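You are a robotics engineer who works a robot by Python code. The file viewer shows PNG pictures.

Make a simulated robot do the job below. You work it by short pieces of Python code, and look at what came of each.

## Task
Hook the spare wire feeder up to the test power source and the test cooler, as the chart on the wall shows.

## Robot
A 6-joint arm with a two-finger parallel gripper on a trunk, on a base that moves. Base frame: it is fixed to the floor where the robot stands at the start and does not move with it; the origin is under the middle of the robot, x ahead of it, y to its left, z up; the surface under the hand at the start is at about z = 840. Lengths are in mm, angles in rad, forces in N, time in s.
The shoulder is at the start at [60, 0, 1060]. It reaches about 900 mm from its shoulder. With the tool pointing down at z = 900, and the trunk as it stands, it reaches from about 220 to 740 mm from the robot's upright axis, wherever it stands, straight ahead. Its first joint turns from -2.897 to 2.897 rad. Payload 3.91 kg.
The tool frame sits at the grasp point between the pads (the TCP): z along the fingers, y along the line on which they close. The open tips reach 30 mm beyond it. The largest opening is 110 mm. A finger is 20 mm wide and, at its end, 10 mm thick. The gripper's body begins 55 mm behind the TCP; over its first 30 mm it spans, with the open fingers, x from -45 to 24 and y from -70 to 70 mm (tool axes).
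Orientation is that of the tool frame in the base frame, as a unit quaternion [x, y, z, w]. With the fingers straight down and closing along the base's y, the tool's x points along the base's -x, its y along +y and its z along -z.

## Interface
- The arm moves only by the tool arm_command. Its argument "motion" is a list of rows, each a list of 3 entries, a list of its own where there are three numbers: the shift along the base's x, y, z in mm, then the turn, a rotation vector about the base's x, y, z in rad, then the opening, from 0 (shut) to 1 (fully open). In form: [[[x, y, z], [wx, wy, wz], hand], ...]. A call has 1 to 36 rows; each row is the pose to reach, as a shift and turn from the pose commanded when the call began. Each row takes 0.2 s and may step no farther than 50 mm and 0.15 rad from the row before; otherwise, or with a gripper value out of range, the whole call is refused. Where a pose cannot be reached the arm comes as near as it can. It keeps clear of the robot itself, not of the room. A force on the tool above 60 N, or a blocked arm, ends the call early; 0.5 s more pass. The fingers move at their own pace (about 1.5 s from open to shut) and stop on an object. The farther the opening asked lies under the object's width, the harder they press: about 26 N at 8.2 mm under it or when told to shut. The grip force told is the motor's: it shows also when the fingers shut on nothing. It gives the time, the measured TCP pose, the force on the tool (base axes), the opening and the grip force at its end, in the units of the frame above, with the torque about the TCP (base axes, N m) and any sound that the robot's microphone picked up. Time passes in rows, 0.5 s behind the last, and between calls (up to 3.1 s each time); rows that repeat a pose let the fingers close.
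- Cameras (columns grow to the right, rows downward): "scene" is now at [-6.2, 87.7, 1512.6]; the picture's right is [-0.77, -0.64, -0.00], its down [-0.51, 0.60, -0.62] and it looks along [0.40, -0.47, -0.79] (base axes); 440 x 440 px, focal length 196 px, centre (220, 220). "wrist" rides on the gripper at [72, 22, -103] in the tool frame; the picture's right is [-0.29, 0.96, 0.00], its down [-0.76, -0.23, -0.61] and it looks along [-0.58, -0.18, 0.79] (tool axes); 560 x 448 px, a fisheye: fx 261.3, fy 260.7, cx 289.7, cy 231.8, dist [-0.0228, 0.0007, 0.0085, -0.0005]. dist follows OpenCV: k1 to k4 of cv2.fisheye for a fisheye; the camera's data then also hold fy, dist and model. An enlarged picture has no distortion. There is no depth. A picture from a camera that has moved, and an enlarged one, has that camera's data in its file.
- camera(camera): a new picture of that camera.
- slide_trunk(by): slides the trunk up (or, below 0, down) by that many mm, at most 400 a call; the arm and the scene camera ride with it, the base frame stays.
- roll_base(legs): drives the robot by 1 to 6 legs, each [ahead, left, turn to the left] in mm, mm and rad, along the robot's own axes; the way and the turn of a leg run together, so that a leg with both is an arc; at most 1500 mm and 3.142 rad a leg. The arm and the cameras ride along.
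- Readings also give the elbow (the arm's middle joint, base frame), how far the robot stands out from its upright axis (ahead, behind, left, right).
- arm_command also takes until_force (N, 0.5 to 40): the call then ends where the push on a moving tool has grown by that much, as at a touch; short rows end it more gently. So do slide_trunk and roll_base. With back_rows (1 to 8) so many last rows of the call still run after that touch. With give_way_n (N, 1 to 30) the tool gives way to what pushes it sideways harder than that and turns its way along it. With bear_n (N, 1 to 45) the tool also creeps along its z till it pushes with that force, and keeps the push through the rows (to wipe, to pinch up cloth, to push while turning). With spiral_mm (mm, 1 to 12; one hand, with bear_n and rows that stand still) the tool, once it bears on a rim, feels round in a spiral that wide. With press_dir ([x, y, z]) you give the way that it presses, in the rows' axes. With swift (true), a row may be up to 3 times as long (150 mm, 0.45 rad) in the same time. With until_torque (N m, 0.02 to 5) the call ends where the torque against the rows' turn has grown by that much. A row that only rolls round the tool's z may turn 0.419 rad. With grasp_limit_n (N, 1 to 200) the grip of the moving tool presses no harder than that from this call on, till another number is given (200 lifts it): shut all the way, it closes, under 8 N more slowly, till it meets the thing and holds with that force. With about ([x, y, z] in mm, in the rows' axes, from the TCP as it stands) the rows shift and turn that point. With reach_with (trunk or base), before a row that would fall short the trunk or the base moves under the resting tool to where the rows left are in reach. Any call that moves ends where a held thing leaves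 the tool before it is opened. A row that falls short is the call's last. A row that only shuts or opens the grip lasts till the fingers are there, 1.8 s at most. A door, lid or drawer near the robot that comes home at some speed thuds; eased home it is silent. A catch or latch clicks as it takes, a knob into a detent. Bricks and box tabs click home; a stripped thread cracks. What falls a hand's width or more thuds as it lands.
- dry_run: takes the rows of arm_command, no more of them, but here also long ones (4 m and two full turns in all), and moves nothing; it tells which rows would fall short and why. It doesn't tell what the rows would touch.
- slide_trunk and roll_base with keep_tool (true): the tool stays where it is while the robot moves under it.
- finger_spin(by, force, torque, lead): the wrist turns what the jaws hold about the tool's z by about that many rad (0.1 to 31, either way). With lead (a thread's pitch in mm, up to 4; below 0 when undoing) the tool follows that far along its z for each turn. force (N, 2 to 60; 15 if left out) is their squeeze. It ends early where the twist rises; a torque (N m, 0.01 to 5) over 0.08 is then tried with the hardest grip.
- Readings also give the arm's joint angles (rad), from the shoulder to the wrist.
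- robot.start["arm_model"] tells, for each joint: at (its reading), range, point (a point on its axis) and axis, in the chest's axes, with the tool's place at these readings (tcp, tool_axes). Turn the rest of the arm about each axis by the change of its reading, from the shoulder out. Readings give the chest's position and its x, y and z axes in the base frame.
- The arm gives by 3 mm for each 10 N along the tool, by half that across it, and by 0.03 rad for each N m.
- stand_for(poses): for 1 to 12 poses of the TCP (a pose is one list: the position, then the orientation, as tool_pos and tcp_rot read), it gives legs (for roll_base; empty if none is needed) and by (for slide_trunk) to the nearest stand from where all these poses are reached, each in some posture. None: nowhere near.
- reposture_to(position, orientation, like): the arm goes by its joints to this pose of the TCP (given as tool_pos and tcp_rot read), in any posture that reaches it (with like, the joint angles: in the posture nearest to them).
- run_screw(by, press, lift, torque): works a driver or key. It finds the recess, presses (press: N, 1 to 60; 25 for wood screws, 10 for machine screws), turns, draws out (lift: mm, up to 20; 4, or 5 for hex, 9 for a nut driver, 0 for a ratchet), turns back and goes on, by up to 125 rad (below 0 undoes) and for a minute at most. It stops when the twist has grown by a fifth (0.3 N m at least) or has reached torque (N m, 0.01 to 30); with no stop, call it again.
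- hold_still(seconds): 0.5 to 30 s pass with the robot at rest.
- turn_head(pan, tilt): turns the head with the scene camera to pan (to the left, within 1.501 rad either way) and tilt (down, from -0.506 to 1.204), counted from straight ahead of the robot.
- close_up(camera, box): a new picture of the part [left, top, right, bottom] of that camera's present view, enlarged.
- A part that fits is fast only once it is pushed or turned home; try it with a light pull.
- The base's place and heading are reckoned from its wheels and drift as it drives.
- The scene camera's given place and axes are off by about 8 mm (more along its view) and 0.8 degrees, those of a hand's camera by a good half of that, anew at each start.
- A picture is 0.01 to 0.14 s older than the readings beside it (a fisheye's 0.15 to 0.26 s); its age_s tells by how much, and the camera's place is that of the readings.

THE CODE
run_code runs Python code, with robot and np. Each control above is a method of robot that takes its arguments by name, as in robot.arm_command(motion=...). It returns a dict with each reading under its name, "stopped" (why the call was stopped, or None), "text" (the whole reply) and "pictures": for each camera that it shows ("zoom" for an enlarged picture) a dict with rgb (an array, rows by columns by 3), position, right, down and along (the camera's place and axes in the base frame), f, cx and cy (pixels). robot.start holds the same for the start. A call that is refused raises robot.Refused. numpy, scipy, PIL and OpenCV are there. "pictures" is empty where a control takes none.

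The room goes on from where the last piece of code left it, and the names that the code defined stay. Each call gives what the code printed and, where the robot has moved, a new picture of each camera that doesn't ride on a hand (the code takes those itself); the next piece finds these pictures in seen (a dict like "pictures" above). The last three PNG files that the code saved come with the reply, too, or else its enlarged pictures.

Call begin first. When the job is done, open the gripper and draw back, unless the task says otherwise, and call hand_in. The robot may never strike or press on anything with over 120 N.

Request:
begin()

```text
The code runs in /workdir/runs/start0.
clock: 0.0
tool_pos: [107.2, -424.0, 1256.5]
tcp_rot: [-0.001, 1.0, -0.001, 0.0]
contact_force: [-0.2, 0.6, -0.2]
torque: [0.0, 0.01, 0.03]
finger_gap: 110.0
grasp_force: 0.1
joint angles: [1.457, 0.34, 0.0, 0.995, 0.0, 1.806, -1.457]
elbow: [67.0, -90.8, 1411.1]
trunk travel left (down, up): [-500.0, 90.0]
robot x, y, heading: [-0.3, 1.3, -0.0]
stands out: [296.0, 296.0, 296.0, 495.0]
chest position: [0.1, -1.0, 1060.2]
chest axes: [[1.0, 0.0, 0.0002], [0.0, 1.0, 0.0004], [-0.0002, -0.0004, 1.0]]
head pan, tilt: [-0.871, 0.904]
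at 0 s; pictures: scene
```

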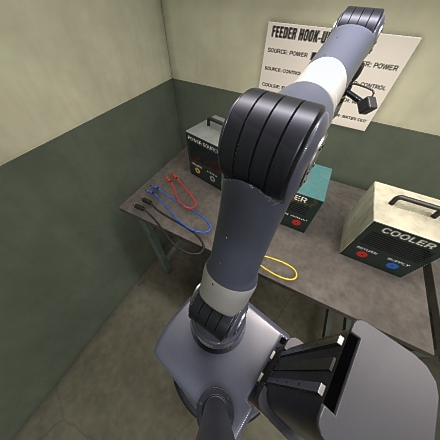

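```python
print(robot.start.keys())
print(robot.start['arm_model'])
from PIL import Image
def save(p,name,s=1):
    im=Image.fromarray(np.asarray(p['rgb']).astype(np.uint8))
    if s!=1: im=im.resize((int(im.width*s),int(im.height*s)),Image.LANCZOS)
    im.save(name)
r=robot.camera(camera='wrist')
print(r['text'])
p=r['pictures']['wrist']
print({k:v for k,v in p.items() if k!='rgb'})
save(p,'w.png',2)
r=robot.camera(camera='scene')
save(r['pictures']['scene'],'s.png',2)
```

```text
dict_keys(['stopped', 'text', 'clock', 'tool_pos', 'tcp_rot', 'contact_force', 'torque', 'finger_gap', 'grasp_force', 'joint angles', 'elbow', 'trunk travel left (down, up)', 'robot x, y, heading', 'stands out', 'chest position', 'chest axes', 'head pan, tilt', 'pictures', 'arm_model'])
{'at': [1.45805, 0.34016, 0.0, 0.99519, -0.00017, 1.80624, -1.45805], 'range': [[-2.86234, 2.86234], [-1.46608, 2.05949], [0.0, 0.0], [0.03491, 2.6529], [-2.86234, 2.86234], [-2.00713, 2.00713], [-3.00197, 3.00197]], 'point': [[60.2, 0.4, -165.5], [60.2, 0.4, 0.1], [64.3, -35.7, 103.1], [70.8, -92.0, 353.3], [83.3, -202.8, 349.3], [108.3, -423.6, 402.7], [108.3, -423.6, 332.7]], 'axis': [[-0.0002, -0.0004, -1.0], [0.9937, 0.1125, -0.0002], [0.0, 0.0, 0.0], [0.9937, 0.1125, -0.0002], [0.1094, -0.9661, 0.2336], [0.9937, 0.1125, -0.0003], [-0.0003, -0.0003, -1.0]], 'slides': [False, False, False, False, False, False, False], 'tcp': [108.2, -423.6, 197.7], 'tool_axes': [[-1.0, 0.0, 0.0003], [0.0, 1.0, -0.0003], [-0.0003, -0.0003, -1.0]]}
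taken
{'position': array([  35.6, -403.3, 1360.3]), 'right': array([0.2903, 0.957 , 0.0012]), 'down': array([ 0.7598, -0.2312,  0.6077]), 'along': array([ 0.5818, -0.1755, -0.7942]), 'f': 261.3, 'cx': 289.7, 'cy': 231.8, 'fy': 260.7, 'dist': array([-0.0228,  0.0007,  0.0085, -0.0005]), 'model': 'fisheye', 'age_s': 0.208}
at 0 s; pictures: w.png, s.png
```

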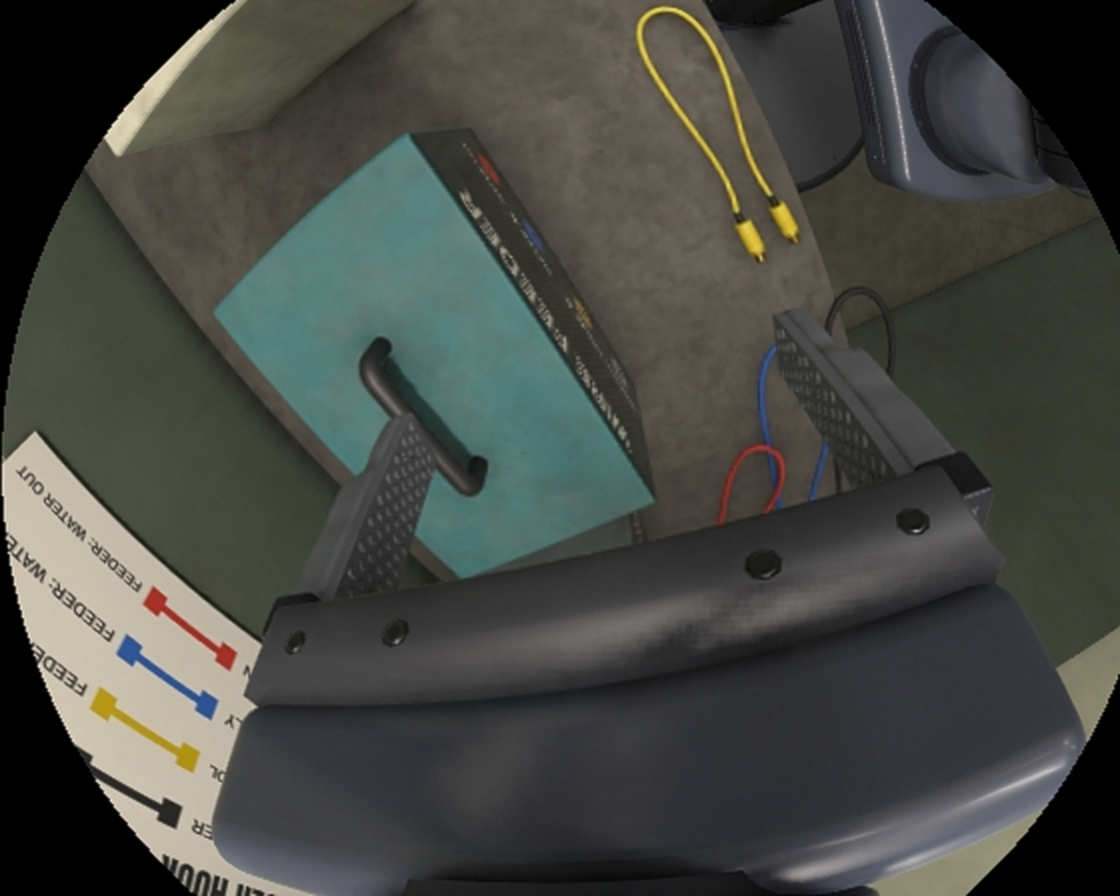

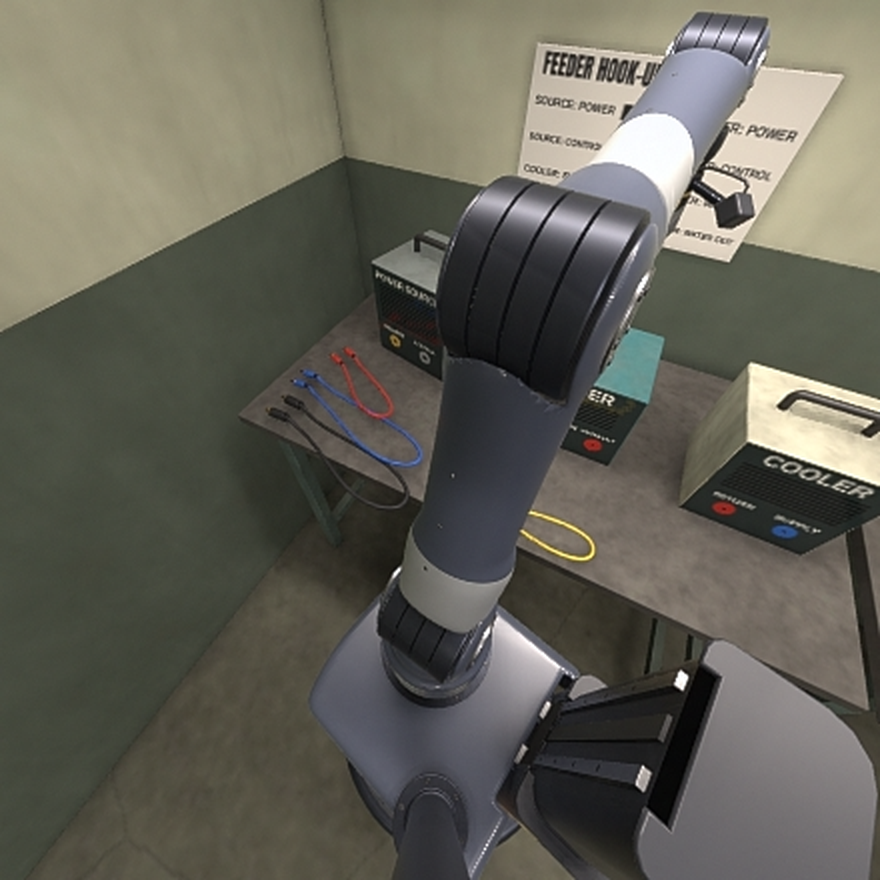

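```python
import cv2, time
from scipy.spatial.transform import Rotation as Rot
np.set_printoptions(precision=3,suppress=True,linewidth=150)
S={}
def upd(r):
    if 'tool_pos' in r:
        S['p']=np.array(r['tool_pos'],float); S['R']=Rot.from_quat(r['tcp_rot']); S['r']=r
    return r
upd(robot.start)
S['g']=1.0
def ray(p,u,v):
    if p.get('model')=='fisheye':
        K=np.array([[p['f'],0,p['cx']],[0,p['fy'],p['cy']],[0,0,1.]])
        x=(u-p['cx'])/p['f']; y=(v-p['cy'])/p['fy']; td=np.hypot(x,y); th=td; k=p['dist']
        for i in range(20):
            th=td/(1+k[0]*th**2+k[1]*th**4+k[2]*th**6+k[3]*th**8)
        s=np.sin(th)/max(td,1e-9)
        d=np.array([x*s,y*s,np.cos(th)])
    else:
        d=np.array([(u-p['cx'])/p['f'],(v-p['cy'])/p.get('fy',p['f']),1.])
    w=d[0]*np.array(p['right'])+d[1]*np.array(p['down'])+d[2]*np.array(p['along'])
    return w/np.linalg.norm(w)
def onz(p,u,v,z):
    d=ray(p,u,v); o=np.array(p['position']); return o+d*(z-o[2])/d[2]
def onplane(p,u,v,p0,n):
    d=ray(p,u,v); o=np.array(p['position']); return o+d*((np.array(p0)-o)@n)/(d@n)
def proj(p,X):
    X=np.array(X,float)-np.array(p['position'])
    x,y,z=X@np.array(p['right']),X@np.array(p['down']),X@np.array(p['along'])
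    if p.get('model')=='fisheye':
        r=np.hypot(x,y); th=np.arctan2(r,z); k=p['dist']
        td=th*(1+k[0]*th**2+k[1]*th**4+k[2]*th**6+k[3]*th**8)
        return np.array([p['cx']+p['f']*td*x/max(r,1e-9),p['cy']+p['fy']*td*y/max(r,1e-9)])
    return np.array([p['cx']+p['f']*x/z,p['cy']+p.get('fy',p['f'])*y/z])
def tri(obs):
    A=np.zeros((3,3));b=np.zeros(3);L=[]
    for p,u,v in obs:
        d=ray(p,u,v);o=np.array(p['position']);M=np.eye(3)-np.outer(d,d);A+=M;b+=M@o;L.append((M,o))
    X=np.linalg.solve(A,b)
    return X,[round(float(np.linalg.norm(M@(X-o))),2) for M,o in L]
def brief(r):
    keys=['stopped','clock','tool_pos','tcp_rot','contact_force','torque','finger_gap','grasp_force','joint angles']
    print({k:(np.round(r[k],3).tolist() if k!='stopped' else r[k]) for k in keys if k in r})
def rows_to(p,R=None,g=None,step=40,astep=0.12,p0=None,R0=None):
    p0=S['p'] if p0 is None else p0; R0=S['R'] if R0 is None else R0
    R=R0 if R is None else R
    g=S['g'] if g is None else g
    dp=np.array(p,float)-p0; rv=(R*R0.inv()).as_rotvec()
    n=int(max(1,np.ceil(np.linalg.norm(dp)/step),np.ceil(np.linalg.norm(rv)/astep)))
    return [[(dp*i/n).tolist(),(rv*i/n).tolist(),g] for i in range(1,n+1)]
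r=robot.dry_run(motion=rows_to([450,-150,1256],S['R']))
print(r['text'])
```

```text
every row is in reach
at 0 s; pictures: scene
```

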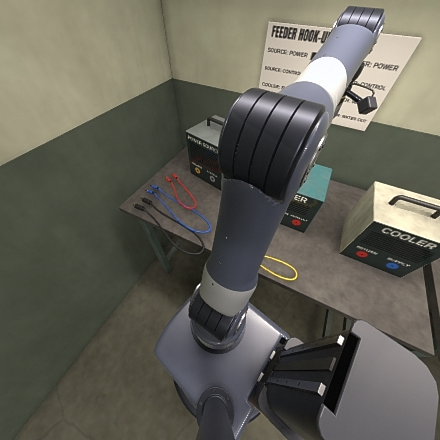

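```python
def go(p=None,R=None,g=None,step=40,astep=0.12,hold=0,quiet=False,**kw):
    if g is not None: S['g']=g
    p=S['p'] if p is None else p
    rows=rows_to(p,R,None,step,astep)
    rows+= [rows[-1]]*hold
    assert len(rows)<=36, len(rows)
    r=upd(robot.arm_command(motion=rows,**kw))
    if not quiet or r['stopped']: brief(r)
    return r
go([330,-280,1256])
r=go([430,60,1256])
print(r['text'])
r=upd(robot.turn_head(pan=-1.3,tilt=0.75))
r=robot.camera(camera='scene'); sc0=r['pictures']['scene']; save(sc0,'s.png',2)
print({k:v for k,v in sc0.items() if k!='rgb'})
```

```text
{'stopped': None, 'clock': 2.0, 'tool_pos': [330.1, -282.0, 1258.7], 'tcp_rot': [-0.001, 1.0, -0.001, -0.001], 'contact_force': [0.0, 0.5, -0.1], 'torque': [0.01, -0.04, 0.03], 'finger_gap': 110.0, 'grasp_force': 0.1, 'joint angles': [0.806, 0.236, 0.0, 1.121, -0.002, 1.785, -0.806]}
{'stopped': None, 'clock': 4.7, 'tool_pos': [430.6, 59.9, 1253.8], 'tcp_rot': [-0.001, 1.0, -0.001, 0.0], 'contact_force': [-0.2, 0.8, -1.0], 'torque': [-0.01, 0.0, 0.06], 'finger_gap': 110.0, 'grasp_force': 0.1, 'joint angles': [-0.161, 0.19, 0.0, 1.185, 0.0, 1.766, 0.161]}
clock: 4.7
tool_pos: [430.6, 59.9, 1253.8]
tcp_rot: [-0.001, 1.0, -0.001, 0.0]
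contact_force: [-0.2, 0.8, -1.0]
torque: [-0.01, 0.0, 0.06]
finger_gap: 110.0
grasp_force: 0.1
joint angles: [-0.161, 0.19, 0.0, 1.185, 0.0, 1.766, 0.161]
elbow: [101.3, 6.1, 1422.5]
joints allow a turn about the tool's z of: [2.793, -3.142]
trunk travel left (down, up): [-500.0, 90.0]
robot x, y, heading: [-0.3, 1.3, -0.0]
stands out: [476.0, 296.0, 296.0, 296.0]
chest position: [0.5, 0.2, 1060.4]
chest axes: [[1.0, 0.0001, -0.0004], [-0.0001, 1.0, -0.0005], [0.0004, 0.0005, 1.0]]
head pan, tilt: [-0.871, 0.904]
{'position': array([ -34.5,   63.9, 1526.6]), 'right': array([-0.963, -0.269,  0.001]), 'down': array([-0.183,  0.656, -0.732]), 'along': array([ 0.196, -0.705, -0.681]), 'f': 195.8, 'cx': 220.0, 'cy': 220.0, 'age_s': 0.114}
at 6 s; pictures: scene, s.png
```

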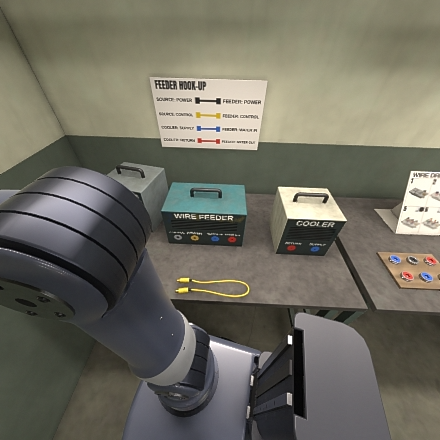

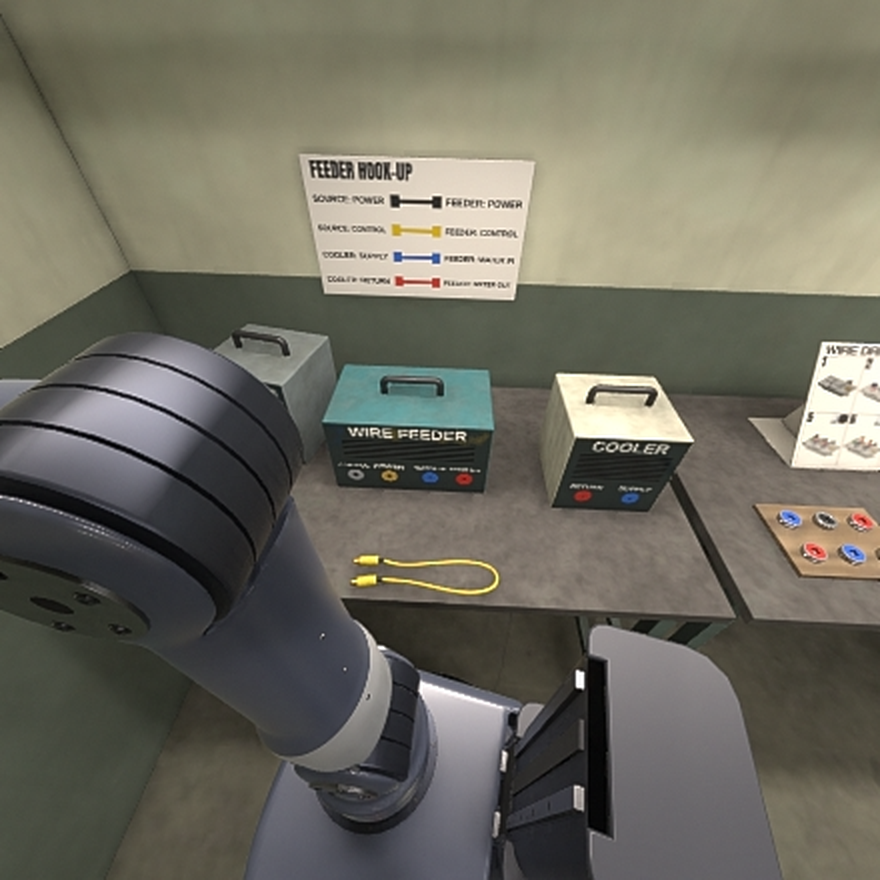

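```python
def zoom(cam,box,name=None,s=1):
    r=robot.close_up(camera=cam,box=[int(b) for b in box]); p=r['pictures']['zoom']
    if name: save(p,name,s)
    return p
z1=zoom('scene',[145,60,275,160],'z1.png'); print(z1['rgb'].shape)
z2=zoom('scene',[160,175,255,255],'z2.png')
z3=zoom('scene',[265,180,355,262],'z3.png')
```

```text
(440, 440, 3)
at 6 s; pictures: z1.png, z2.png, z3.png
```

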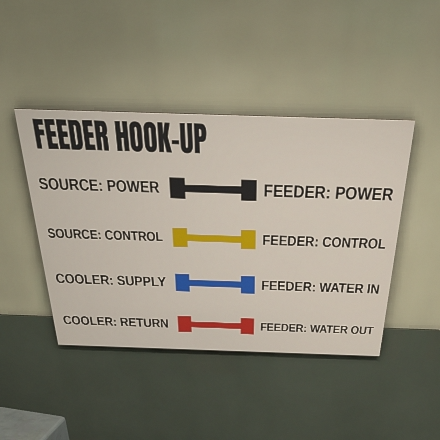

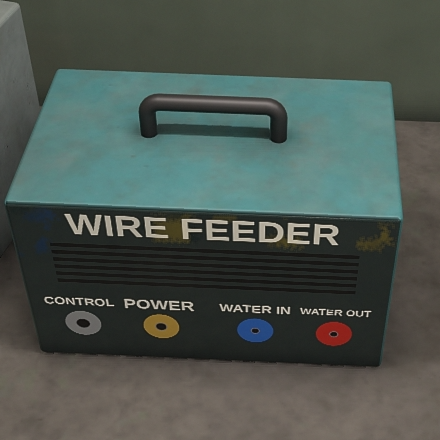

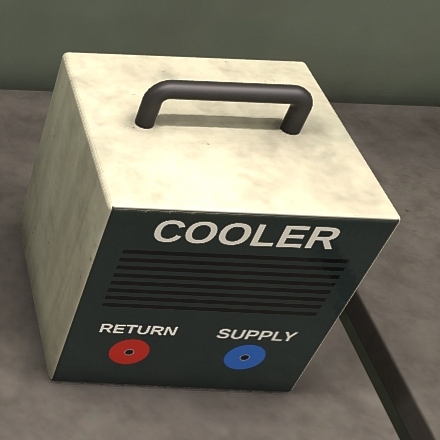

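```python
for n,(u,v) in dict(edgeL=(345,598),edgeR=(736,619),feedBL=(336,487),feedBR=(485,493),coolBL=(553,507),coolBR=(650,511),y1=(366,561),y2=(364,580),yloop=(498,577),back=(520,387)).items():
    print(n,onz(sc0,u/2,v/2,840))
s0=robot.start['pictures']['scene']
for n,(u,v) in dict(corner=(240,417),red1=(338,358),red2=(351,353),blue1=(310,375),blue2=(300,384),k1=(294,401),k2=(279,413),srcBL=(381,343),srcB=(440,378)).items():
    print(n,onz(s0,u/2,v/2,840))
go([450,-120,1200])
r=robot.camera(camera='wrist'); w1=r['pictures']['wrist']; save(w1,'w.png',2)
```

```text
edgeL [ 215.794 -199.908  840.   ]
edgeR [-450.637 -347.444  840.   ]
feedBL [ 349.452 -431.529  840.   ]
feedBR [  19.081 -505.643  840.   ]
coolBL [-130.644 -506.977  840.   ]
coolBR [-332.663 -552.322  840.   ]
y1 [ 208.908 -277.819  840.   ]
y2 [ 196.844 -240.774  840.   ]
yloop [ -42.134 -313.686  840.   ]
back [  -5.663 -937.339  840.   ]
corner [727.858 -72.888 840.   ]
red1 [ 713.761 -353.423  840.   ]
red2 [ 702.868 -388.886  840.   ]
blue1 [ 717.759 -265.149  840.   ]
blue2 [ 710.663 -228.8    840.   ]
k1 [ 674.631 -183.685  840.   ]
k2 [ 669.796 -137.795  840.   ]
srcBL [ 671.965 -469.44   840.   ]
srcB [ 460.73  -466.913  840.   ]
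{'stopped': None, 'clock': 8.0, 'tool_pos': [449.3, -118.8, 1200.6], 'tcp_rot': [-0.001, 1.0, -0.001, 0.0], 'contact_force': [-0.1, -0.4, 0.0], 'torque': [0.0, 0.02, -0.02], 'finger_gap': 110.0, 'grasp_force': 0.2, 'joint angles': [0.298, 0.276, 0.0, 1.246, 0.0, 1.621, -0.298]}
at 8 s; pictures: scene, w.png
```

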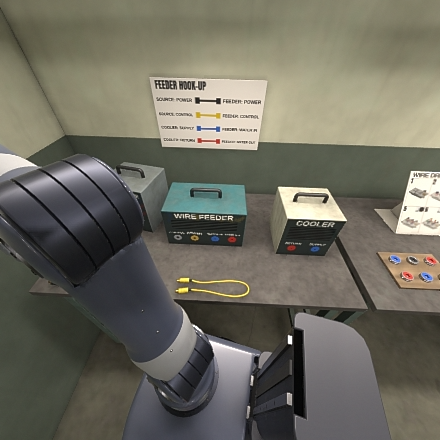

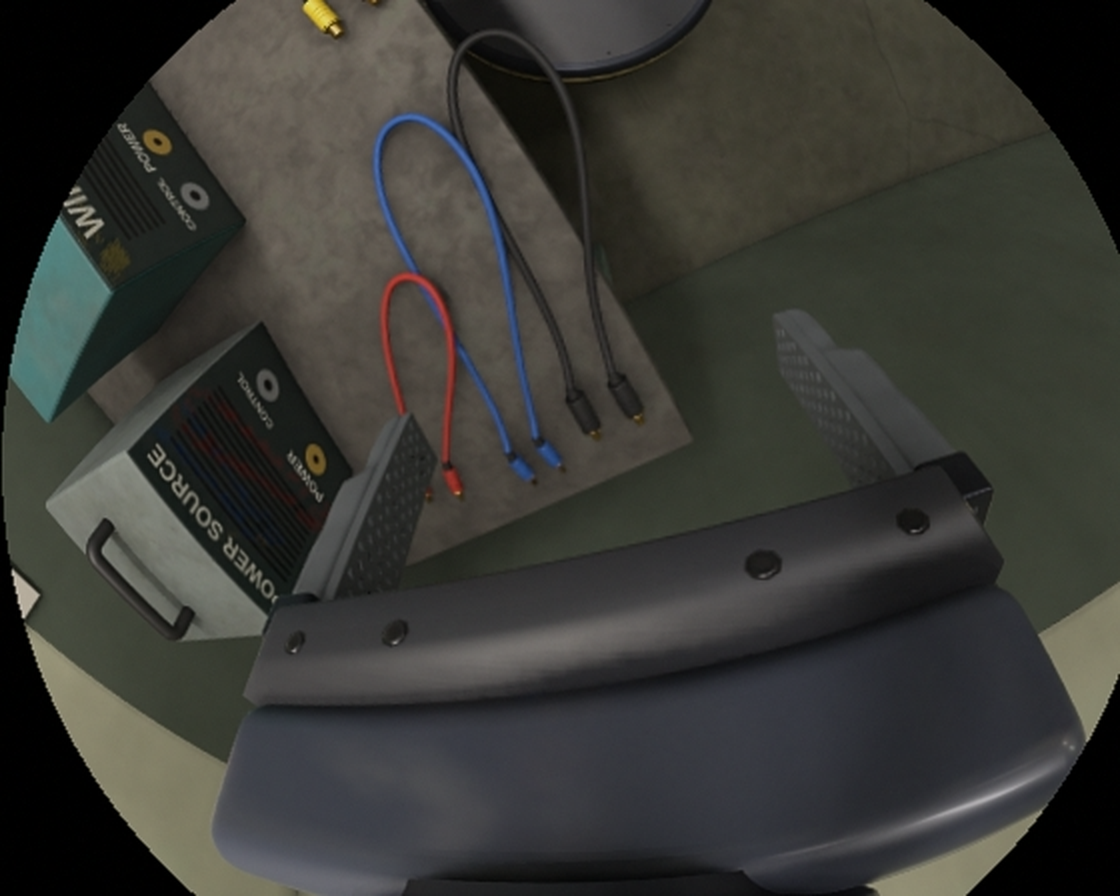

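```python
z1=zoom('wrist',[205,170,335,270],'z1.png',1.5); print(z1['rgb'].shape)
z2=zoom('wrist',[175,40,305,180],'z2.png',1.5)
z3=zoom('wrist',[100,160,190,260],'z3.png',1.5)
```

```text
(560, 560, 3)
at 8 s; pictures: z1.png, z2.png, z3.png
```

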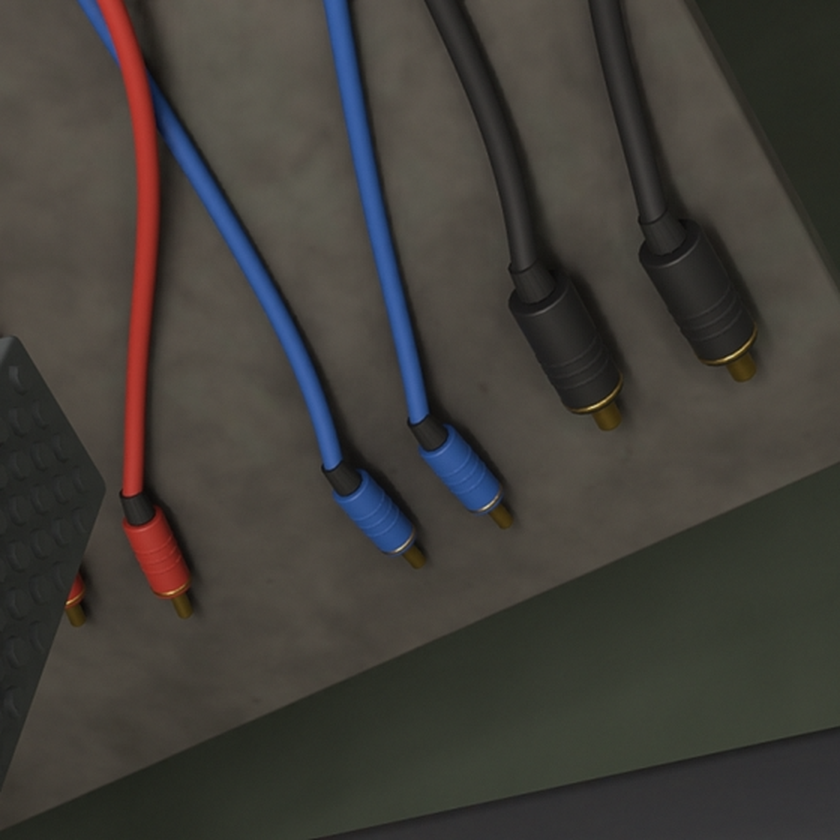

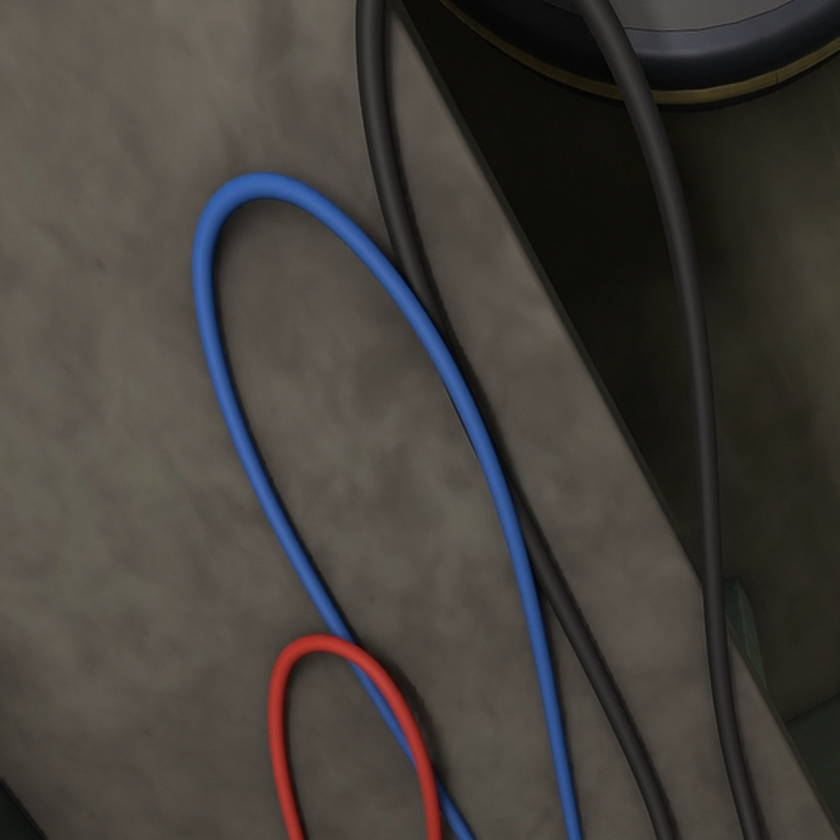

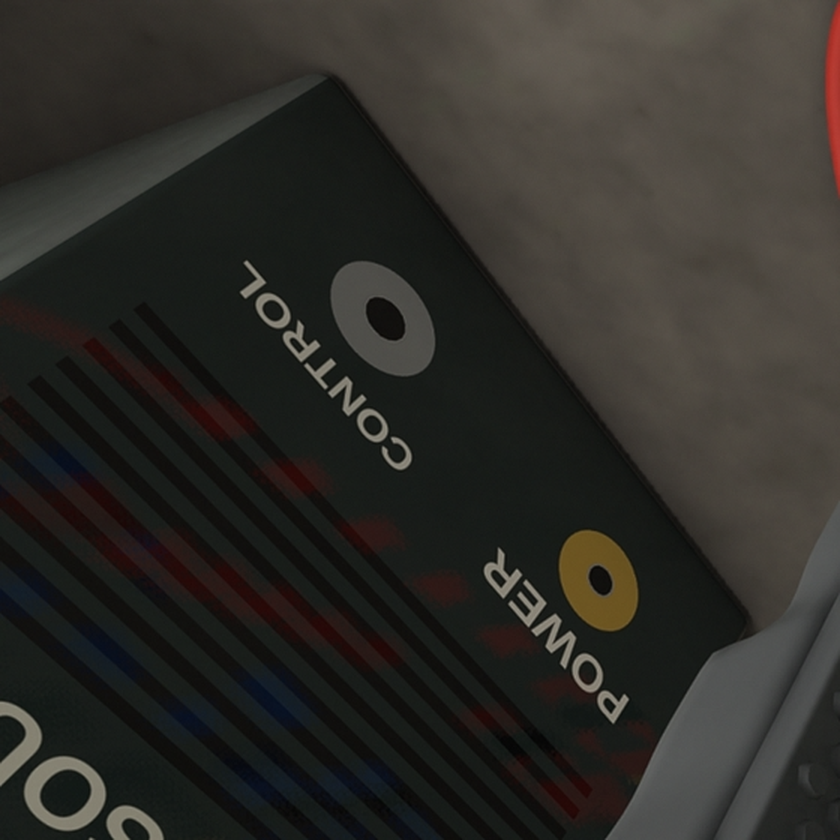

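```python
TY=np.arctan2(147.5,666.4)
U=np.array([np.cos(TY),np.sin(TY),0]); W=np.array([-np.sin(TY),np.cos(TY),0]); Z=np.array([0,0,1.])
def uw(u,w,z): return U*u+W*w+Z*z
def touw(X): X=np.array(X); return np.array([X@U,X@W,X[2]])
def Rt(yaw,t,roll=0):
    f=np.array([np.cos(yaw),np.sin(yaw),0]); z=f*np.sin(t)-Z*np.cos(t); x=-f*np.cos(t)-Z*np.sin(t); y=np.cross(z,x)
    return Rot.from_rotvec(f*roll)*Rot.from_matrix(np.c_[x,y,z])
YIN=TY-np.pi/2
T=np.radians(26)
print(np.degrees(TY))
for n,(u,v) in dict(srcBR=(262,323),srcBL=(352,473),feedBL=(246,220),corner=(692,440),r1=(453,481),b1=(522,468),b2=(549,455),k1=(583,412),k2=(626,396),rloop=(408,277),bloop=(408,118),kloop=(495,33)).items():
    print(n,touw(onz(w1,u/2,v/2,840)))
tests={'supply':(uw(-390,-445,910),YIN),'return':(uw(-293,-445,910),YIN),'wout':(uw(-42,-475,910),YIN),'ctrl':(uw(205,-475,910),YIN),'spow':(uw(500,-490,910),YIN),'red':(uw(610,-520,870),TY),'blk':(uw(610,-280,870),TY),'yel':(uw(135,-277,870),TY)}
for n,(p,y) in tests.items():
    q=Rt(y,T).as_quat()
    print(n, robot.stand_for(poses=[list(p)+list(q)])['text'])
```

```text
12.480549825349579
srcBR [ 323.753 -553.551  840.   ]
srcBL [ 532.44  -598.804  840.   ]
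feedBL [ 227.458 -489.567  840.   ]
corner [ 686.997 -227.021  840.   ]
r1 [ 605.162 -492.191  840.   ]
b1 [ 628.915 -410.097  840.   ]
b2 [ 628.279 -373.965  840.   ]
k1 [ 597.902 -314.151  840.   ]
k2 [ 602.365 -266.307  840.   ]
rloop [ 383.729 -382.573  840.   ]
bloop [ 258.371 -295.658  840.   ]
kloop [ 235.105 -193.459  840.   ]
supply legs: []
by: 0.0
return legs: []
by: 0.0
wout legs: []
by: 0.0
ctrl legs: []
by: 0.0
spow legs: [[75.0, 0.0, 0.0]]
by: 0.0
red legs: [[150.0, -75.0, 0.0]]
by: -100.0
blk legs: []
by: 0.0
yel legs: []
by: 0.0
at 8 s; pictures: scene
```

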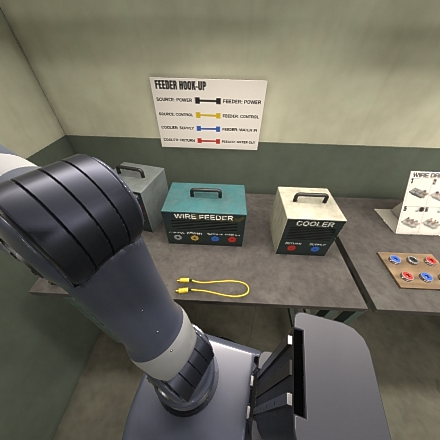

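```python
R1=Rt(YIN,T)
print(robot.dry_run(motion=rows_to(uw(200,-350,1120),R1))['text'])
go(uw(200,-350,1120),R1)
go(uw(80,-380,980),R1)
def wpic(name=None,s=2):
    r=robot.camera(camera='wrist'); p=r['pictures']['wrist']
    if name: save(p,name,s)
    return p
w2=wpic('w.png')
```

```text
every row is in reach
{'stopped': None, 'clock': 11.4, 'tool_pos': [270.9, -296.6, 1120.5], 'tcp_rot': [0.613, 0.758, -0.14, 0.177], 'contact_force': [-0.3, 0.1, -0.1], 'torque': [0.01, 0.02, 0.01], 'finger_gap': 110.0, 'grasp_force': 0.1, 'joint angles': [0.834, -0.005, 0.0, 1.85, -0.274, 0.915, 0.649]}
{'stopped': None, 'clock': 12.9, 'tool_pos': [160.9, -356.0, 979.1], 'tcp_rot': [0.608, 0.762, -0.141, 0.174], 'contact_force': [0.2, 0.7, -0.1], 'torque': [0.04, 0.01, -0.02], 'finger_gap': 110.0, 'grasp_force': 0.0, 'joint angles': [1.276, 0.25, 0.0, 2.094, -0.094, 0.349, 0.152]}
at 13 s; pictures: scene, w.png
```

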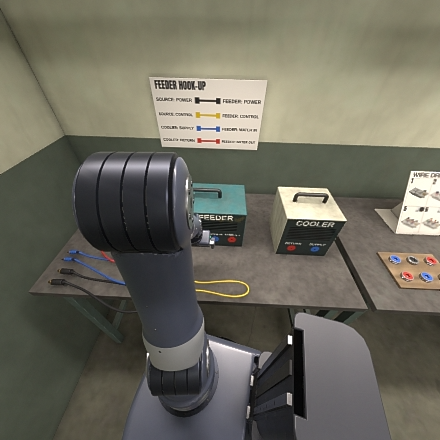

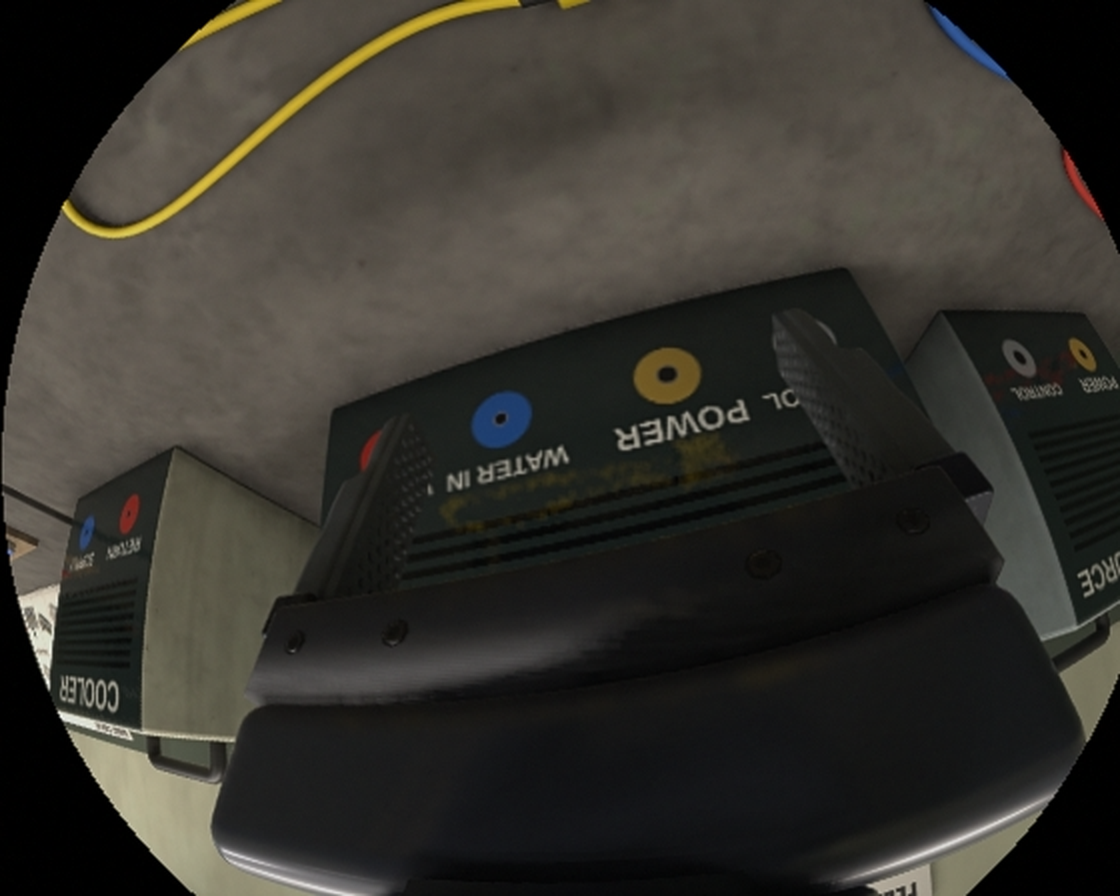

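```python
r=upd(robot.slide_trunk(by=-130,keep_tool=True)); print(r['text'])
w2=wpic('w.png')
r=robot.camera(camera='scene'); save(r['pictures']['scene'],'s.png',2)
z=zoom('wrist',[230,190,270,230],'z1.png'); print({k:v for k,v in z.items() if k!='rgb'})
```

```text
clock: 15.4
tool_pos: [160.4, -355.3, 979.9]
tcp_rot: [0.608, 0.762, -0.141, 0.174]
contact_force: [-0.8, 0.2, -0.6]
torque: [0.0, -0.01, -0.02]
finger_gap: 110.0
grasp_force: 0.1
joint angles: [1.276, -0.005, 0.0, 1.876, -0.047, 0.819, 0.096]
elbow: [49.3, 30.4, 1292.2]
trunk travel left (down, up): [-370.0, 220.0]
robot x, y, heading: [-0.3, 1.3, -0.0]
stands out: [296.0, 296.0, 296.0, 391.0]
chest position: [-0.0, 0.5, 928.9]
chest axes: [[1.0, 0.0, 0.0002], [0.0, 1.0, -0.0001], [-0.0002, 0.0001, 1.0]]
head pan, tilt: [-1.299, 0.75]
{'position': array([ 157.2, -243.1, 1041.5]), 'right': array([ 0.991, -0.042,  0.124]), 'down': array([-0.13 , -0.458,  0.88 ]), 'along': array([ 0.02 , -0.888, -0.459]), 'f': 2089.0, 'cx': 604.2, 'cy': 459.5, 'age_s': 0.2}
at 15 s; pictures: scene, w.png, s.png, z1.png
```

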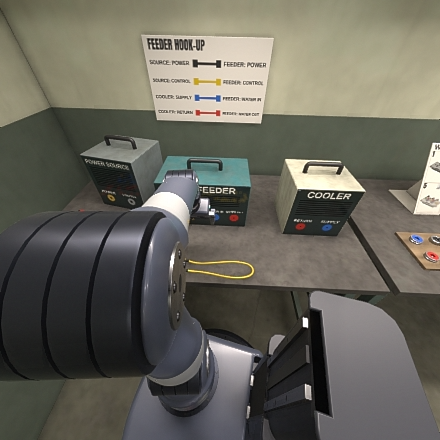

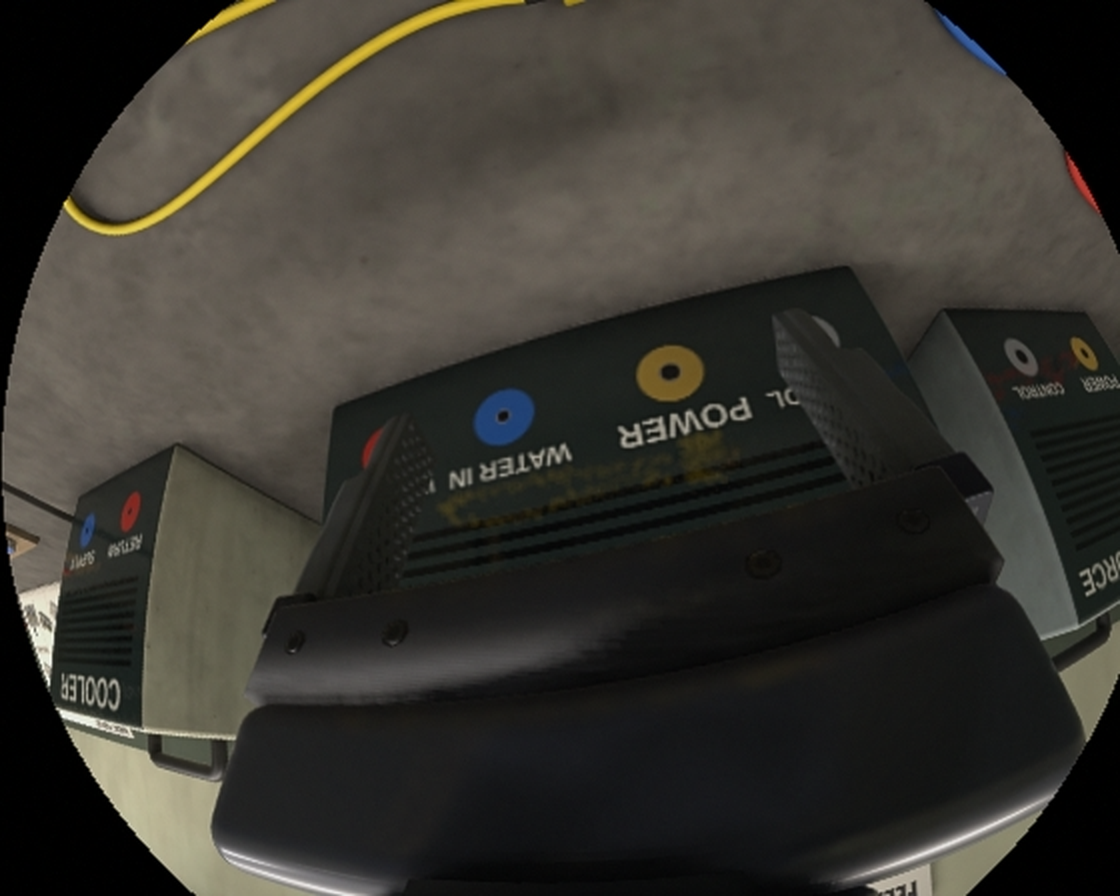

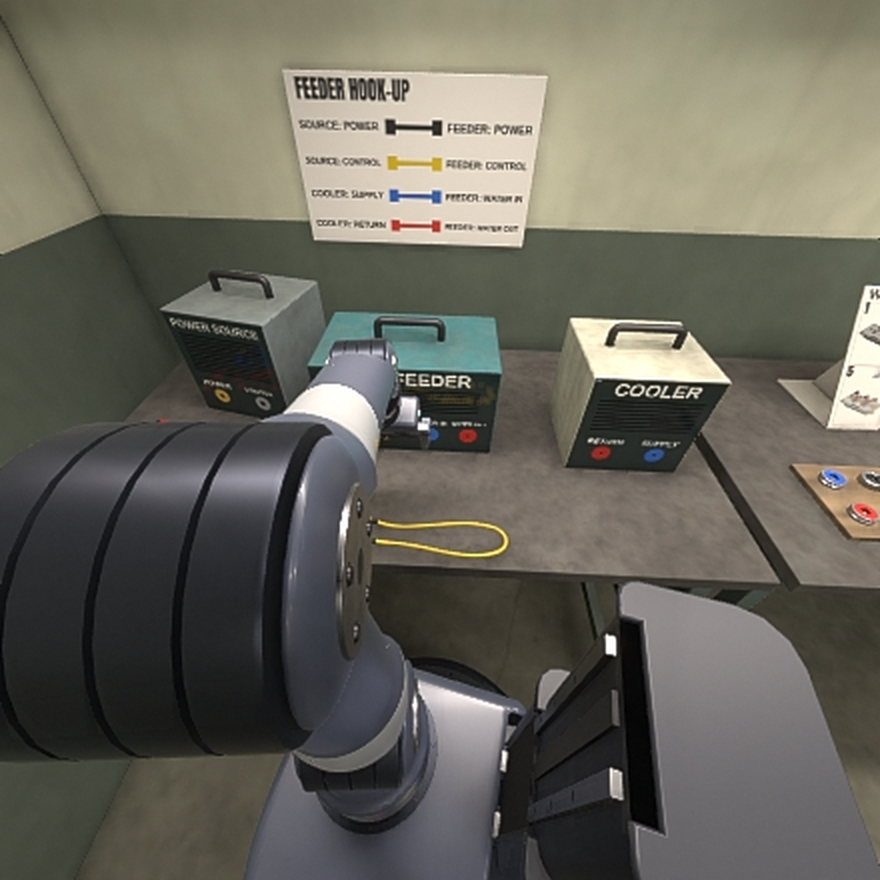

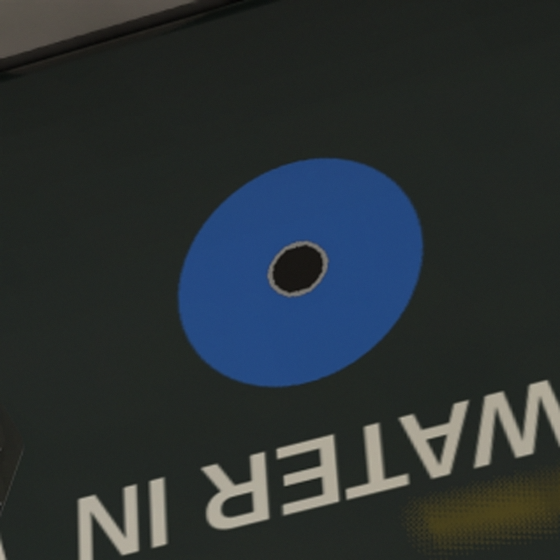

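```python
from scipy import ndimage as ndi
def camM(p): 
    M=np.c_[p['right'],p['down'],p['along']]; u,s,vt=np.linalg.svd(M); return u@vt
def find_hole(z,col):
    im=np.asarray(z['rgb']).astype(float); im=ndi.gaussian_filter(im,(1.2,1.2,0)); R_,G_,B_=im[...,0],im[...,1],im[...,2]
    if col=='blue': m=(B_>1.5*R_+5)&(B_>1.25*G_)&(B_>45)
    elif col=='red': m=(R_>1.8*G_)&(R_>1.8*B_)&(R_>45)
    elif col=='gold': m=(R_>1.5*B_+5)&(G_>1.3*B_)&(R_>60)&(R_<1.6*G_)
    else: m=(im.min(2)>58)&(im.max(2)<1.3*im.min(2))
    lab,n=ndi.label(m); best=None
    for i in range(1,n+1):
        mi=lab==i
        if mi.sum()<1500: continue
        f=ndi.binary_fill_holes(mi); h=f&~mi
        if h.sum()<30: continue
        cs,_=cv2.findContours(f.astype(np.uint8),cv2.RETR_EXTERNAL,cv2.CHAIN_APPROX_NONE); c=max(cs,key=len)
        e=cv2.fitEllipse(c); area=np.pi*e[1][0]*e[1][1]/4
        l2,n2=ndi.label(h); k=np.argmax([(l2==j).sum() for j in range(1,n2+1)])+1; h=l2==k
        cy,cx=ndi.center_of_mass(h); fill=f.sum()/area
        if np.hypot(cx-e[0][0],cy-e[0][1])>0.12*e[1][0] or abs(fill-1)>0.06: continue
        if best is None or mi.sum()>best['n']: best=dict(n=mi.sum(),uv=(cx,cy),e=e,hn=h.sum(),c=c[:,0,:],fill=fill)
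    return best
CAL=dict(dp=np.zeros(3),dr=np.zeros(3))
def fix(p):
    q=dict(p); M=camM(p); q['position']=np.array(p['position'])+M@CAL['dp']; M2=M@Rot.from_rotvec(CAL['dr']).as_matrix()
    q['right'],q['down'],q['along']=M2[:,0],M2[:,1],M2[:,2]; q['raw']=p; return q
def zoom_at(w,X,half_mm,name=None,s=1):
    q=fix(w); c=proj(q,X); d=np.linalg.norm(X-q['position']); h=max(12,half_mm/d*261)
    b=[c[0]-h,c[1]-h,c[0]+h,c[1]+h]
    if b[0]<0 or b[1]<0 or b[2]>560 or b[3]>448: 
        if not(0<c[0]<560 and 0<c[1]<448): return None
        b=[max(0,b[0]),max(0,b[1]),min(560,b[2]),min(448,b[3])]
    return zoom('wrist',np.round(b),name,s)
SOCK={}
for n,col,(u,v) in [('f_pow','gold',(670,372)),('f_win','blue',(503,416)),('f_wout','red',(383,455)),('f_ctl','grey',(815,335))]:
    SOCK[n]=dict(col=col,X=onplane(w2,u/2,v/2,uw(0,-492,0),W)); print(n,touw(SOCK[n]['X']))
OBS=[]
def observe(names):
    w=wpic(); out=[]
    for n in names:
        try: z=zoom_at(w,SOCK[n]['X'],32)
        except robot.Refused as e: z=None
        if z is None: continue
        b=find_hole(z,SOCK[n]['col'])
        if b: OBS.append(dict(n=n,z=z,uv=b['uv'],b=b,p=S['p'].copy(),R=S['R'])); out.append(n)
    return out
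FN=['f_pow','f_win','f_wout','f_ctl']
print(observe(FN))
for (u,w_,z_,dy,t,ro) in [(150,-390,950,0,26,0),(0,-390,950,0,26,0),(0,-380,980,25,15,0),(140,-380,980,-25,15,0),(80,-370,960,0,45,0),(80,-370,1000,0,26,22),(80,-370,1000,0,26,-22),(80,-400,1040,0,5,0),(40,-400,930,-15,35,0),(170,-400,930,15,35,0)]:
    go(uw(u,w_,z_),Rt(YIN+np.radians(dy),np.radians(t),np.radians(ro)),hold=2,quiet=True)
    print(S['r']['joint angles'],observe(FN))
```

```text
f_pow [ 111.021 -492.     885.474]
f_win [  19.677 -492.     886.494]
f_wout [ -57.4   -492.     890.131]
f_ctl [ 192.702 -492.     882.552]
['f_pow', 'f_win']
[1.042, 0.099, 0.0, 1.88, -0.201, 0.74, 0.428] ['f_pow', 'f_wout', 'f_ctl']
[1.56, 0.075, 0.0, 1.901, 0.141, 0.728, -0.295] ['f_win', 'f_wout', 'f_ctl']
[1.595, 0.11, 0.0, 1.73, 0.182, 1.098, -0.742] ['f_pow', 'f_win']
[1.035, 0.133, 0.0, 1.712, -0.204, 1.108, 0.833] ['f_pow', 'f_win', 'f_wout']
[1.25, -0.108, 0.0, 2.161, -0.236, 0.318, 0.293] ['f_pow', 'f_win', 'f_wout']
[1.532, -0.04, 0.0, 1.887, 0.532, 0.939, -0.333] ['f_pow', 'f_win', 'f_ctl']
[1.019, -0.007, 0.0, 1.859, -0.572, 1.021, 0.483] ['f_pow', 'f_win', 'f_wout']
[1.297, 0.18, 0.0, 1.45, -0.005, 1.424, 0.054] ['f_pow', 'f_win']
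[1.311, 0.08, 0.0, 2.021, -0.375, 0.483, 0.597] ['f_win', 'f_wout', 'f_ctl']
[1.059, 0.115, 0.0, 1.99, -0.049, 0.429, 0.065] ['f_win', 'f_wout', 'f_ctl']
at 31 s; pictures: scene, 101_zoom.png, 102_zoom.png, 103_zoom.png
```

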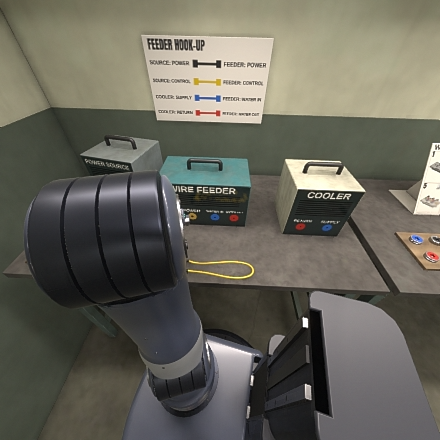

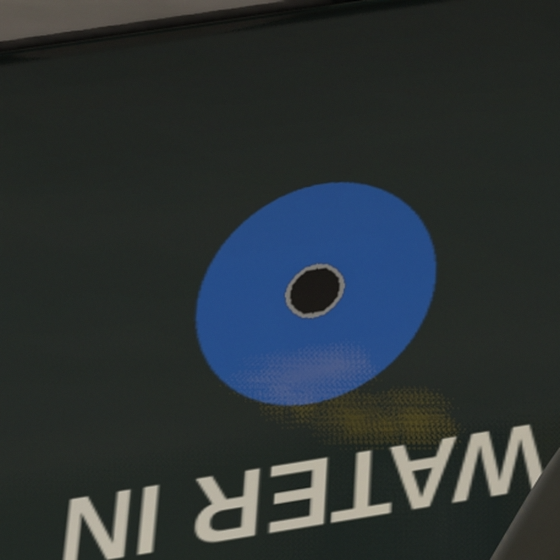

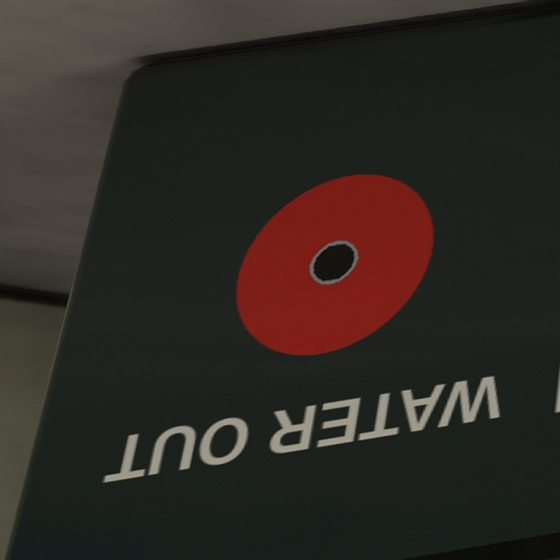

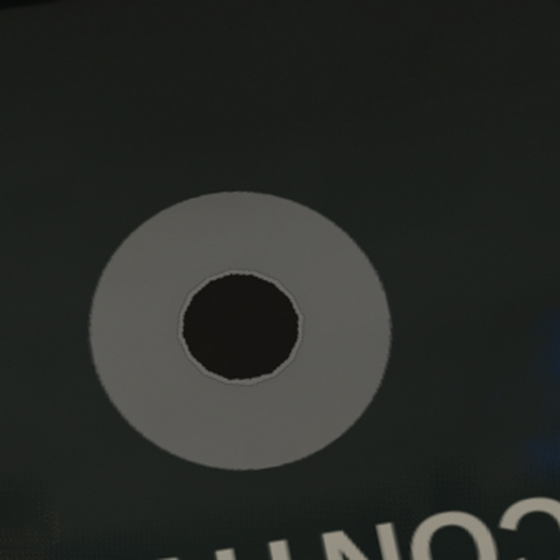

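```python
from scipy.optimize import least_squares
def resid(x,obs,names):
    CAL['dp']=x[:3]; CAL['dr']=x[3:6]/1000; out=[]
    for o in obs:
        X=x[6+3*names.index(o['n']):][:3]; q=fix(o['z']); d=ray(q,*o['uv']); v=X-q['position']
        e=v-d*(v@d); out+= list(e)
    out+=list(x[:3]/5*0.3)+list(x[3:6]/8*0.3)
    return np.array(out)
x0=np.r_[np.zeros(6),np.concatenate([SOCK[n]['X'] for n in FN])]
sol=least_squares(resid,x0,args=(OBS,FN)); e=resid(sol.x,OBS,FN)[:-6].reshape(-1,3)
print(sol.x[:6]); print(np.linalg.norm(e,axis=1).round(2))
cov=np.linalg.inv(sol.jac.T@sol.jac)*np.mean(e**2)*1.5; print(np.sqrt(np.diag(cov)))
for i,n in enumerate(FN): SOCK[n]['X']=sol.x[6+3*i:][:3]; print(n,touw(SOCK[n]['X']))
d=SOCK['f_ctl']['X']-SOCK['f_wout']['X']; print(np.degrees(np.arctan2(d[1],d[0])))
for o,ee in zip(OBS,e): print(o['n'],touw(ee),end=' | ')
```

```text
[-5.691 -0.571 -1.681 -5.46   7.251  7.482]
[0.38 0.43 1.23 2.29 0.68 0.63 0.41 0.93 0.68 0.26 0.26 0.28 0.33 0.42 0.25 0.77 0.75 0.71 0.64 0.43 0.23 0.58 0.94 0.61 1.05 1.   1.07 0.18 0.56
 0.7 ]
[1.24  1.028 0.615 3.017 3.679 1.698 0.584 0.662 0.722 0.604 0.641 0.698 0.792 1.139 0.829 0.967 1.457 0.911]
f_pow [ 108.196 -488.332  888.623]
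f_win [  17.76  -488.383  889.13 ]
f_wout [ -57.4   -489.507  888.575]
f_ctl [ 183.874 -488.553  888.145]
12.707079071296285
f_pow [ 0.35  -0.075  0.136] | f_win [ 0.357 -0.211  0.12 ] | f_pow [-0.839 -0.261  0.861] | f_wout [-0.746 -0.441  2.119] | f_ctl [-0.619 -0.169  0.212] | f_win [ 0.216 -0.294  0.511] | f_wout [ 0.332 -0.192  0.134] | f_ctl [ 0.295 -0.258  0.841] | f_pow [-0.192  0.334 -0.558] | f_win [ 0.082  0.164 -0.18 ] | f_pow [ 0.007  0.172 -0.2  ] | f_win [-0.232  0.135  0.094] | f_wout [ 0.207 -0.255 -0.022] | f_pow [ 0.198  0.139 -0.347] | f_win [ 0.147  0.026 -0.197] | f_wout [ 0.489 -0.087 -0.591] | f_pow [ 0.674  0.258 -0.205] | f_win [ 0.694 -0.041 -0.164] | f_ctl [ 0.484  0.372 -0.186] | f_pow [ 0.428  0.024 -0.068] | f_win [-0.047  0.14  -0.172] | f_wout [ 0.143  0.242 -0.509] | f_pow [-0.627 -0.591  0.381] | f_win [-0.326 -0.365  0.359] | f_win [-0.939  0.412 -0.204] | f_wout [-0.524  0.62  -0.588] | f_ctl [-0.82  -0.106 -0.683] | f_win [ 0.047  0.034 -0.166] | f_wout [ 0.098  0.113 -0.543] | f_ctl [ 0.661  0.16  -0.185] |
at 31 s; pictures: none, as the robot has not moved
```

```python
def bundle(names,obs=None,show=True):
    obs=[o for o in (OBS if obs is None else obs) if o['n'] in names]
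    x0=np.r_[CAL['dp'],CAL['dr']*1000,np.concatenate([SOCK[n]['X'] for n in names])]
    sol=least_squares(resid,x0,args=(obs,names),loss='soft_l1',f_scale=0.4); e=resid(sol.x,obs,names)[:-6].reshape(-1,3)
    for i,n in enumerate(names): SOCK[n]['X']=sol.x[6+3*i:][:3].copy()
    if show:
        print(sol.x[:6]); print(np.linalg.norm(e,axis=1).round(2))
        for n in names: print(n,touw(SOCK[n]['X']))
bundle(FN)
R1=Rt(YIN,T)
print(robot.dry_run(motion=rows_to(uw(-320,-350,980),R1))['text'])
go(uw(100,-360,990),R1,quiet=True)
go(uw(-320,-350,980),R1,hold=2)
w3=wpic('w.png')
```

```text
[-4.704 -0.415 -1.493 -4.817  4.387  8.761]
[0.34 0.39 1.51 2.64 0.7  0.5  0.38 0.76 0.51 0.22 0.19 0.26 0.31 0.32 0.17 0.43 0.65 0.7  0.46 0.36 0.22 0.37 1.   0.62 1.2  1.11 1.3  0.03 0.12
 0.56]
f_pow [ 108.309 -488.395  888.862]
f_win [  17.968 -488.332  889.185]
f_wout [ -56.985 -488.948  888.996]
f_ctl [ 184.183 -489.518  887.875]
every row is in reach
{'stopped': None, 'clock': 35.5, 'tool_pos': [-237.8, -409.9, 981.1], 'tcp_rot': [0.612, 0.759, -0.137, 0.175], 'contact_force': [0.0, 0.4, -0.1], 'torque': [0.0, -0.02, 0.01], 'finger_gap': 110.0, 'grasp_force': 0.0, 'joint angles': [2.346, 0.452, 0.0, 1.34, 0.415, 1.129, -1.127]}
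at 36 s; pictures: scene, w.png
```

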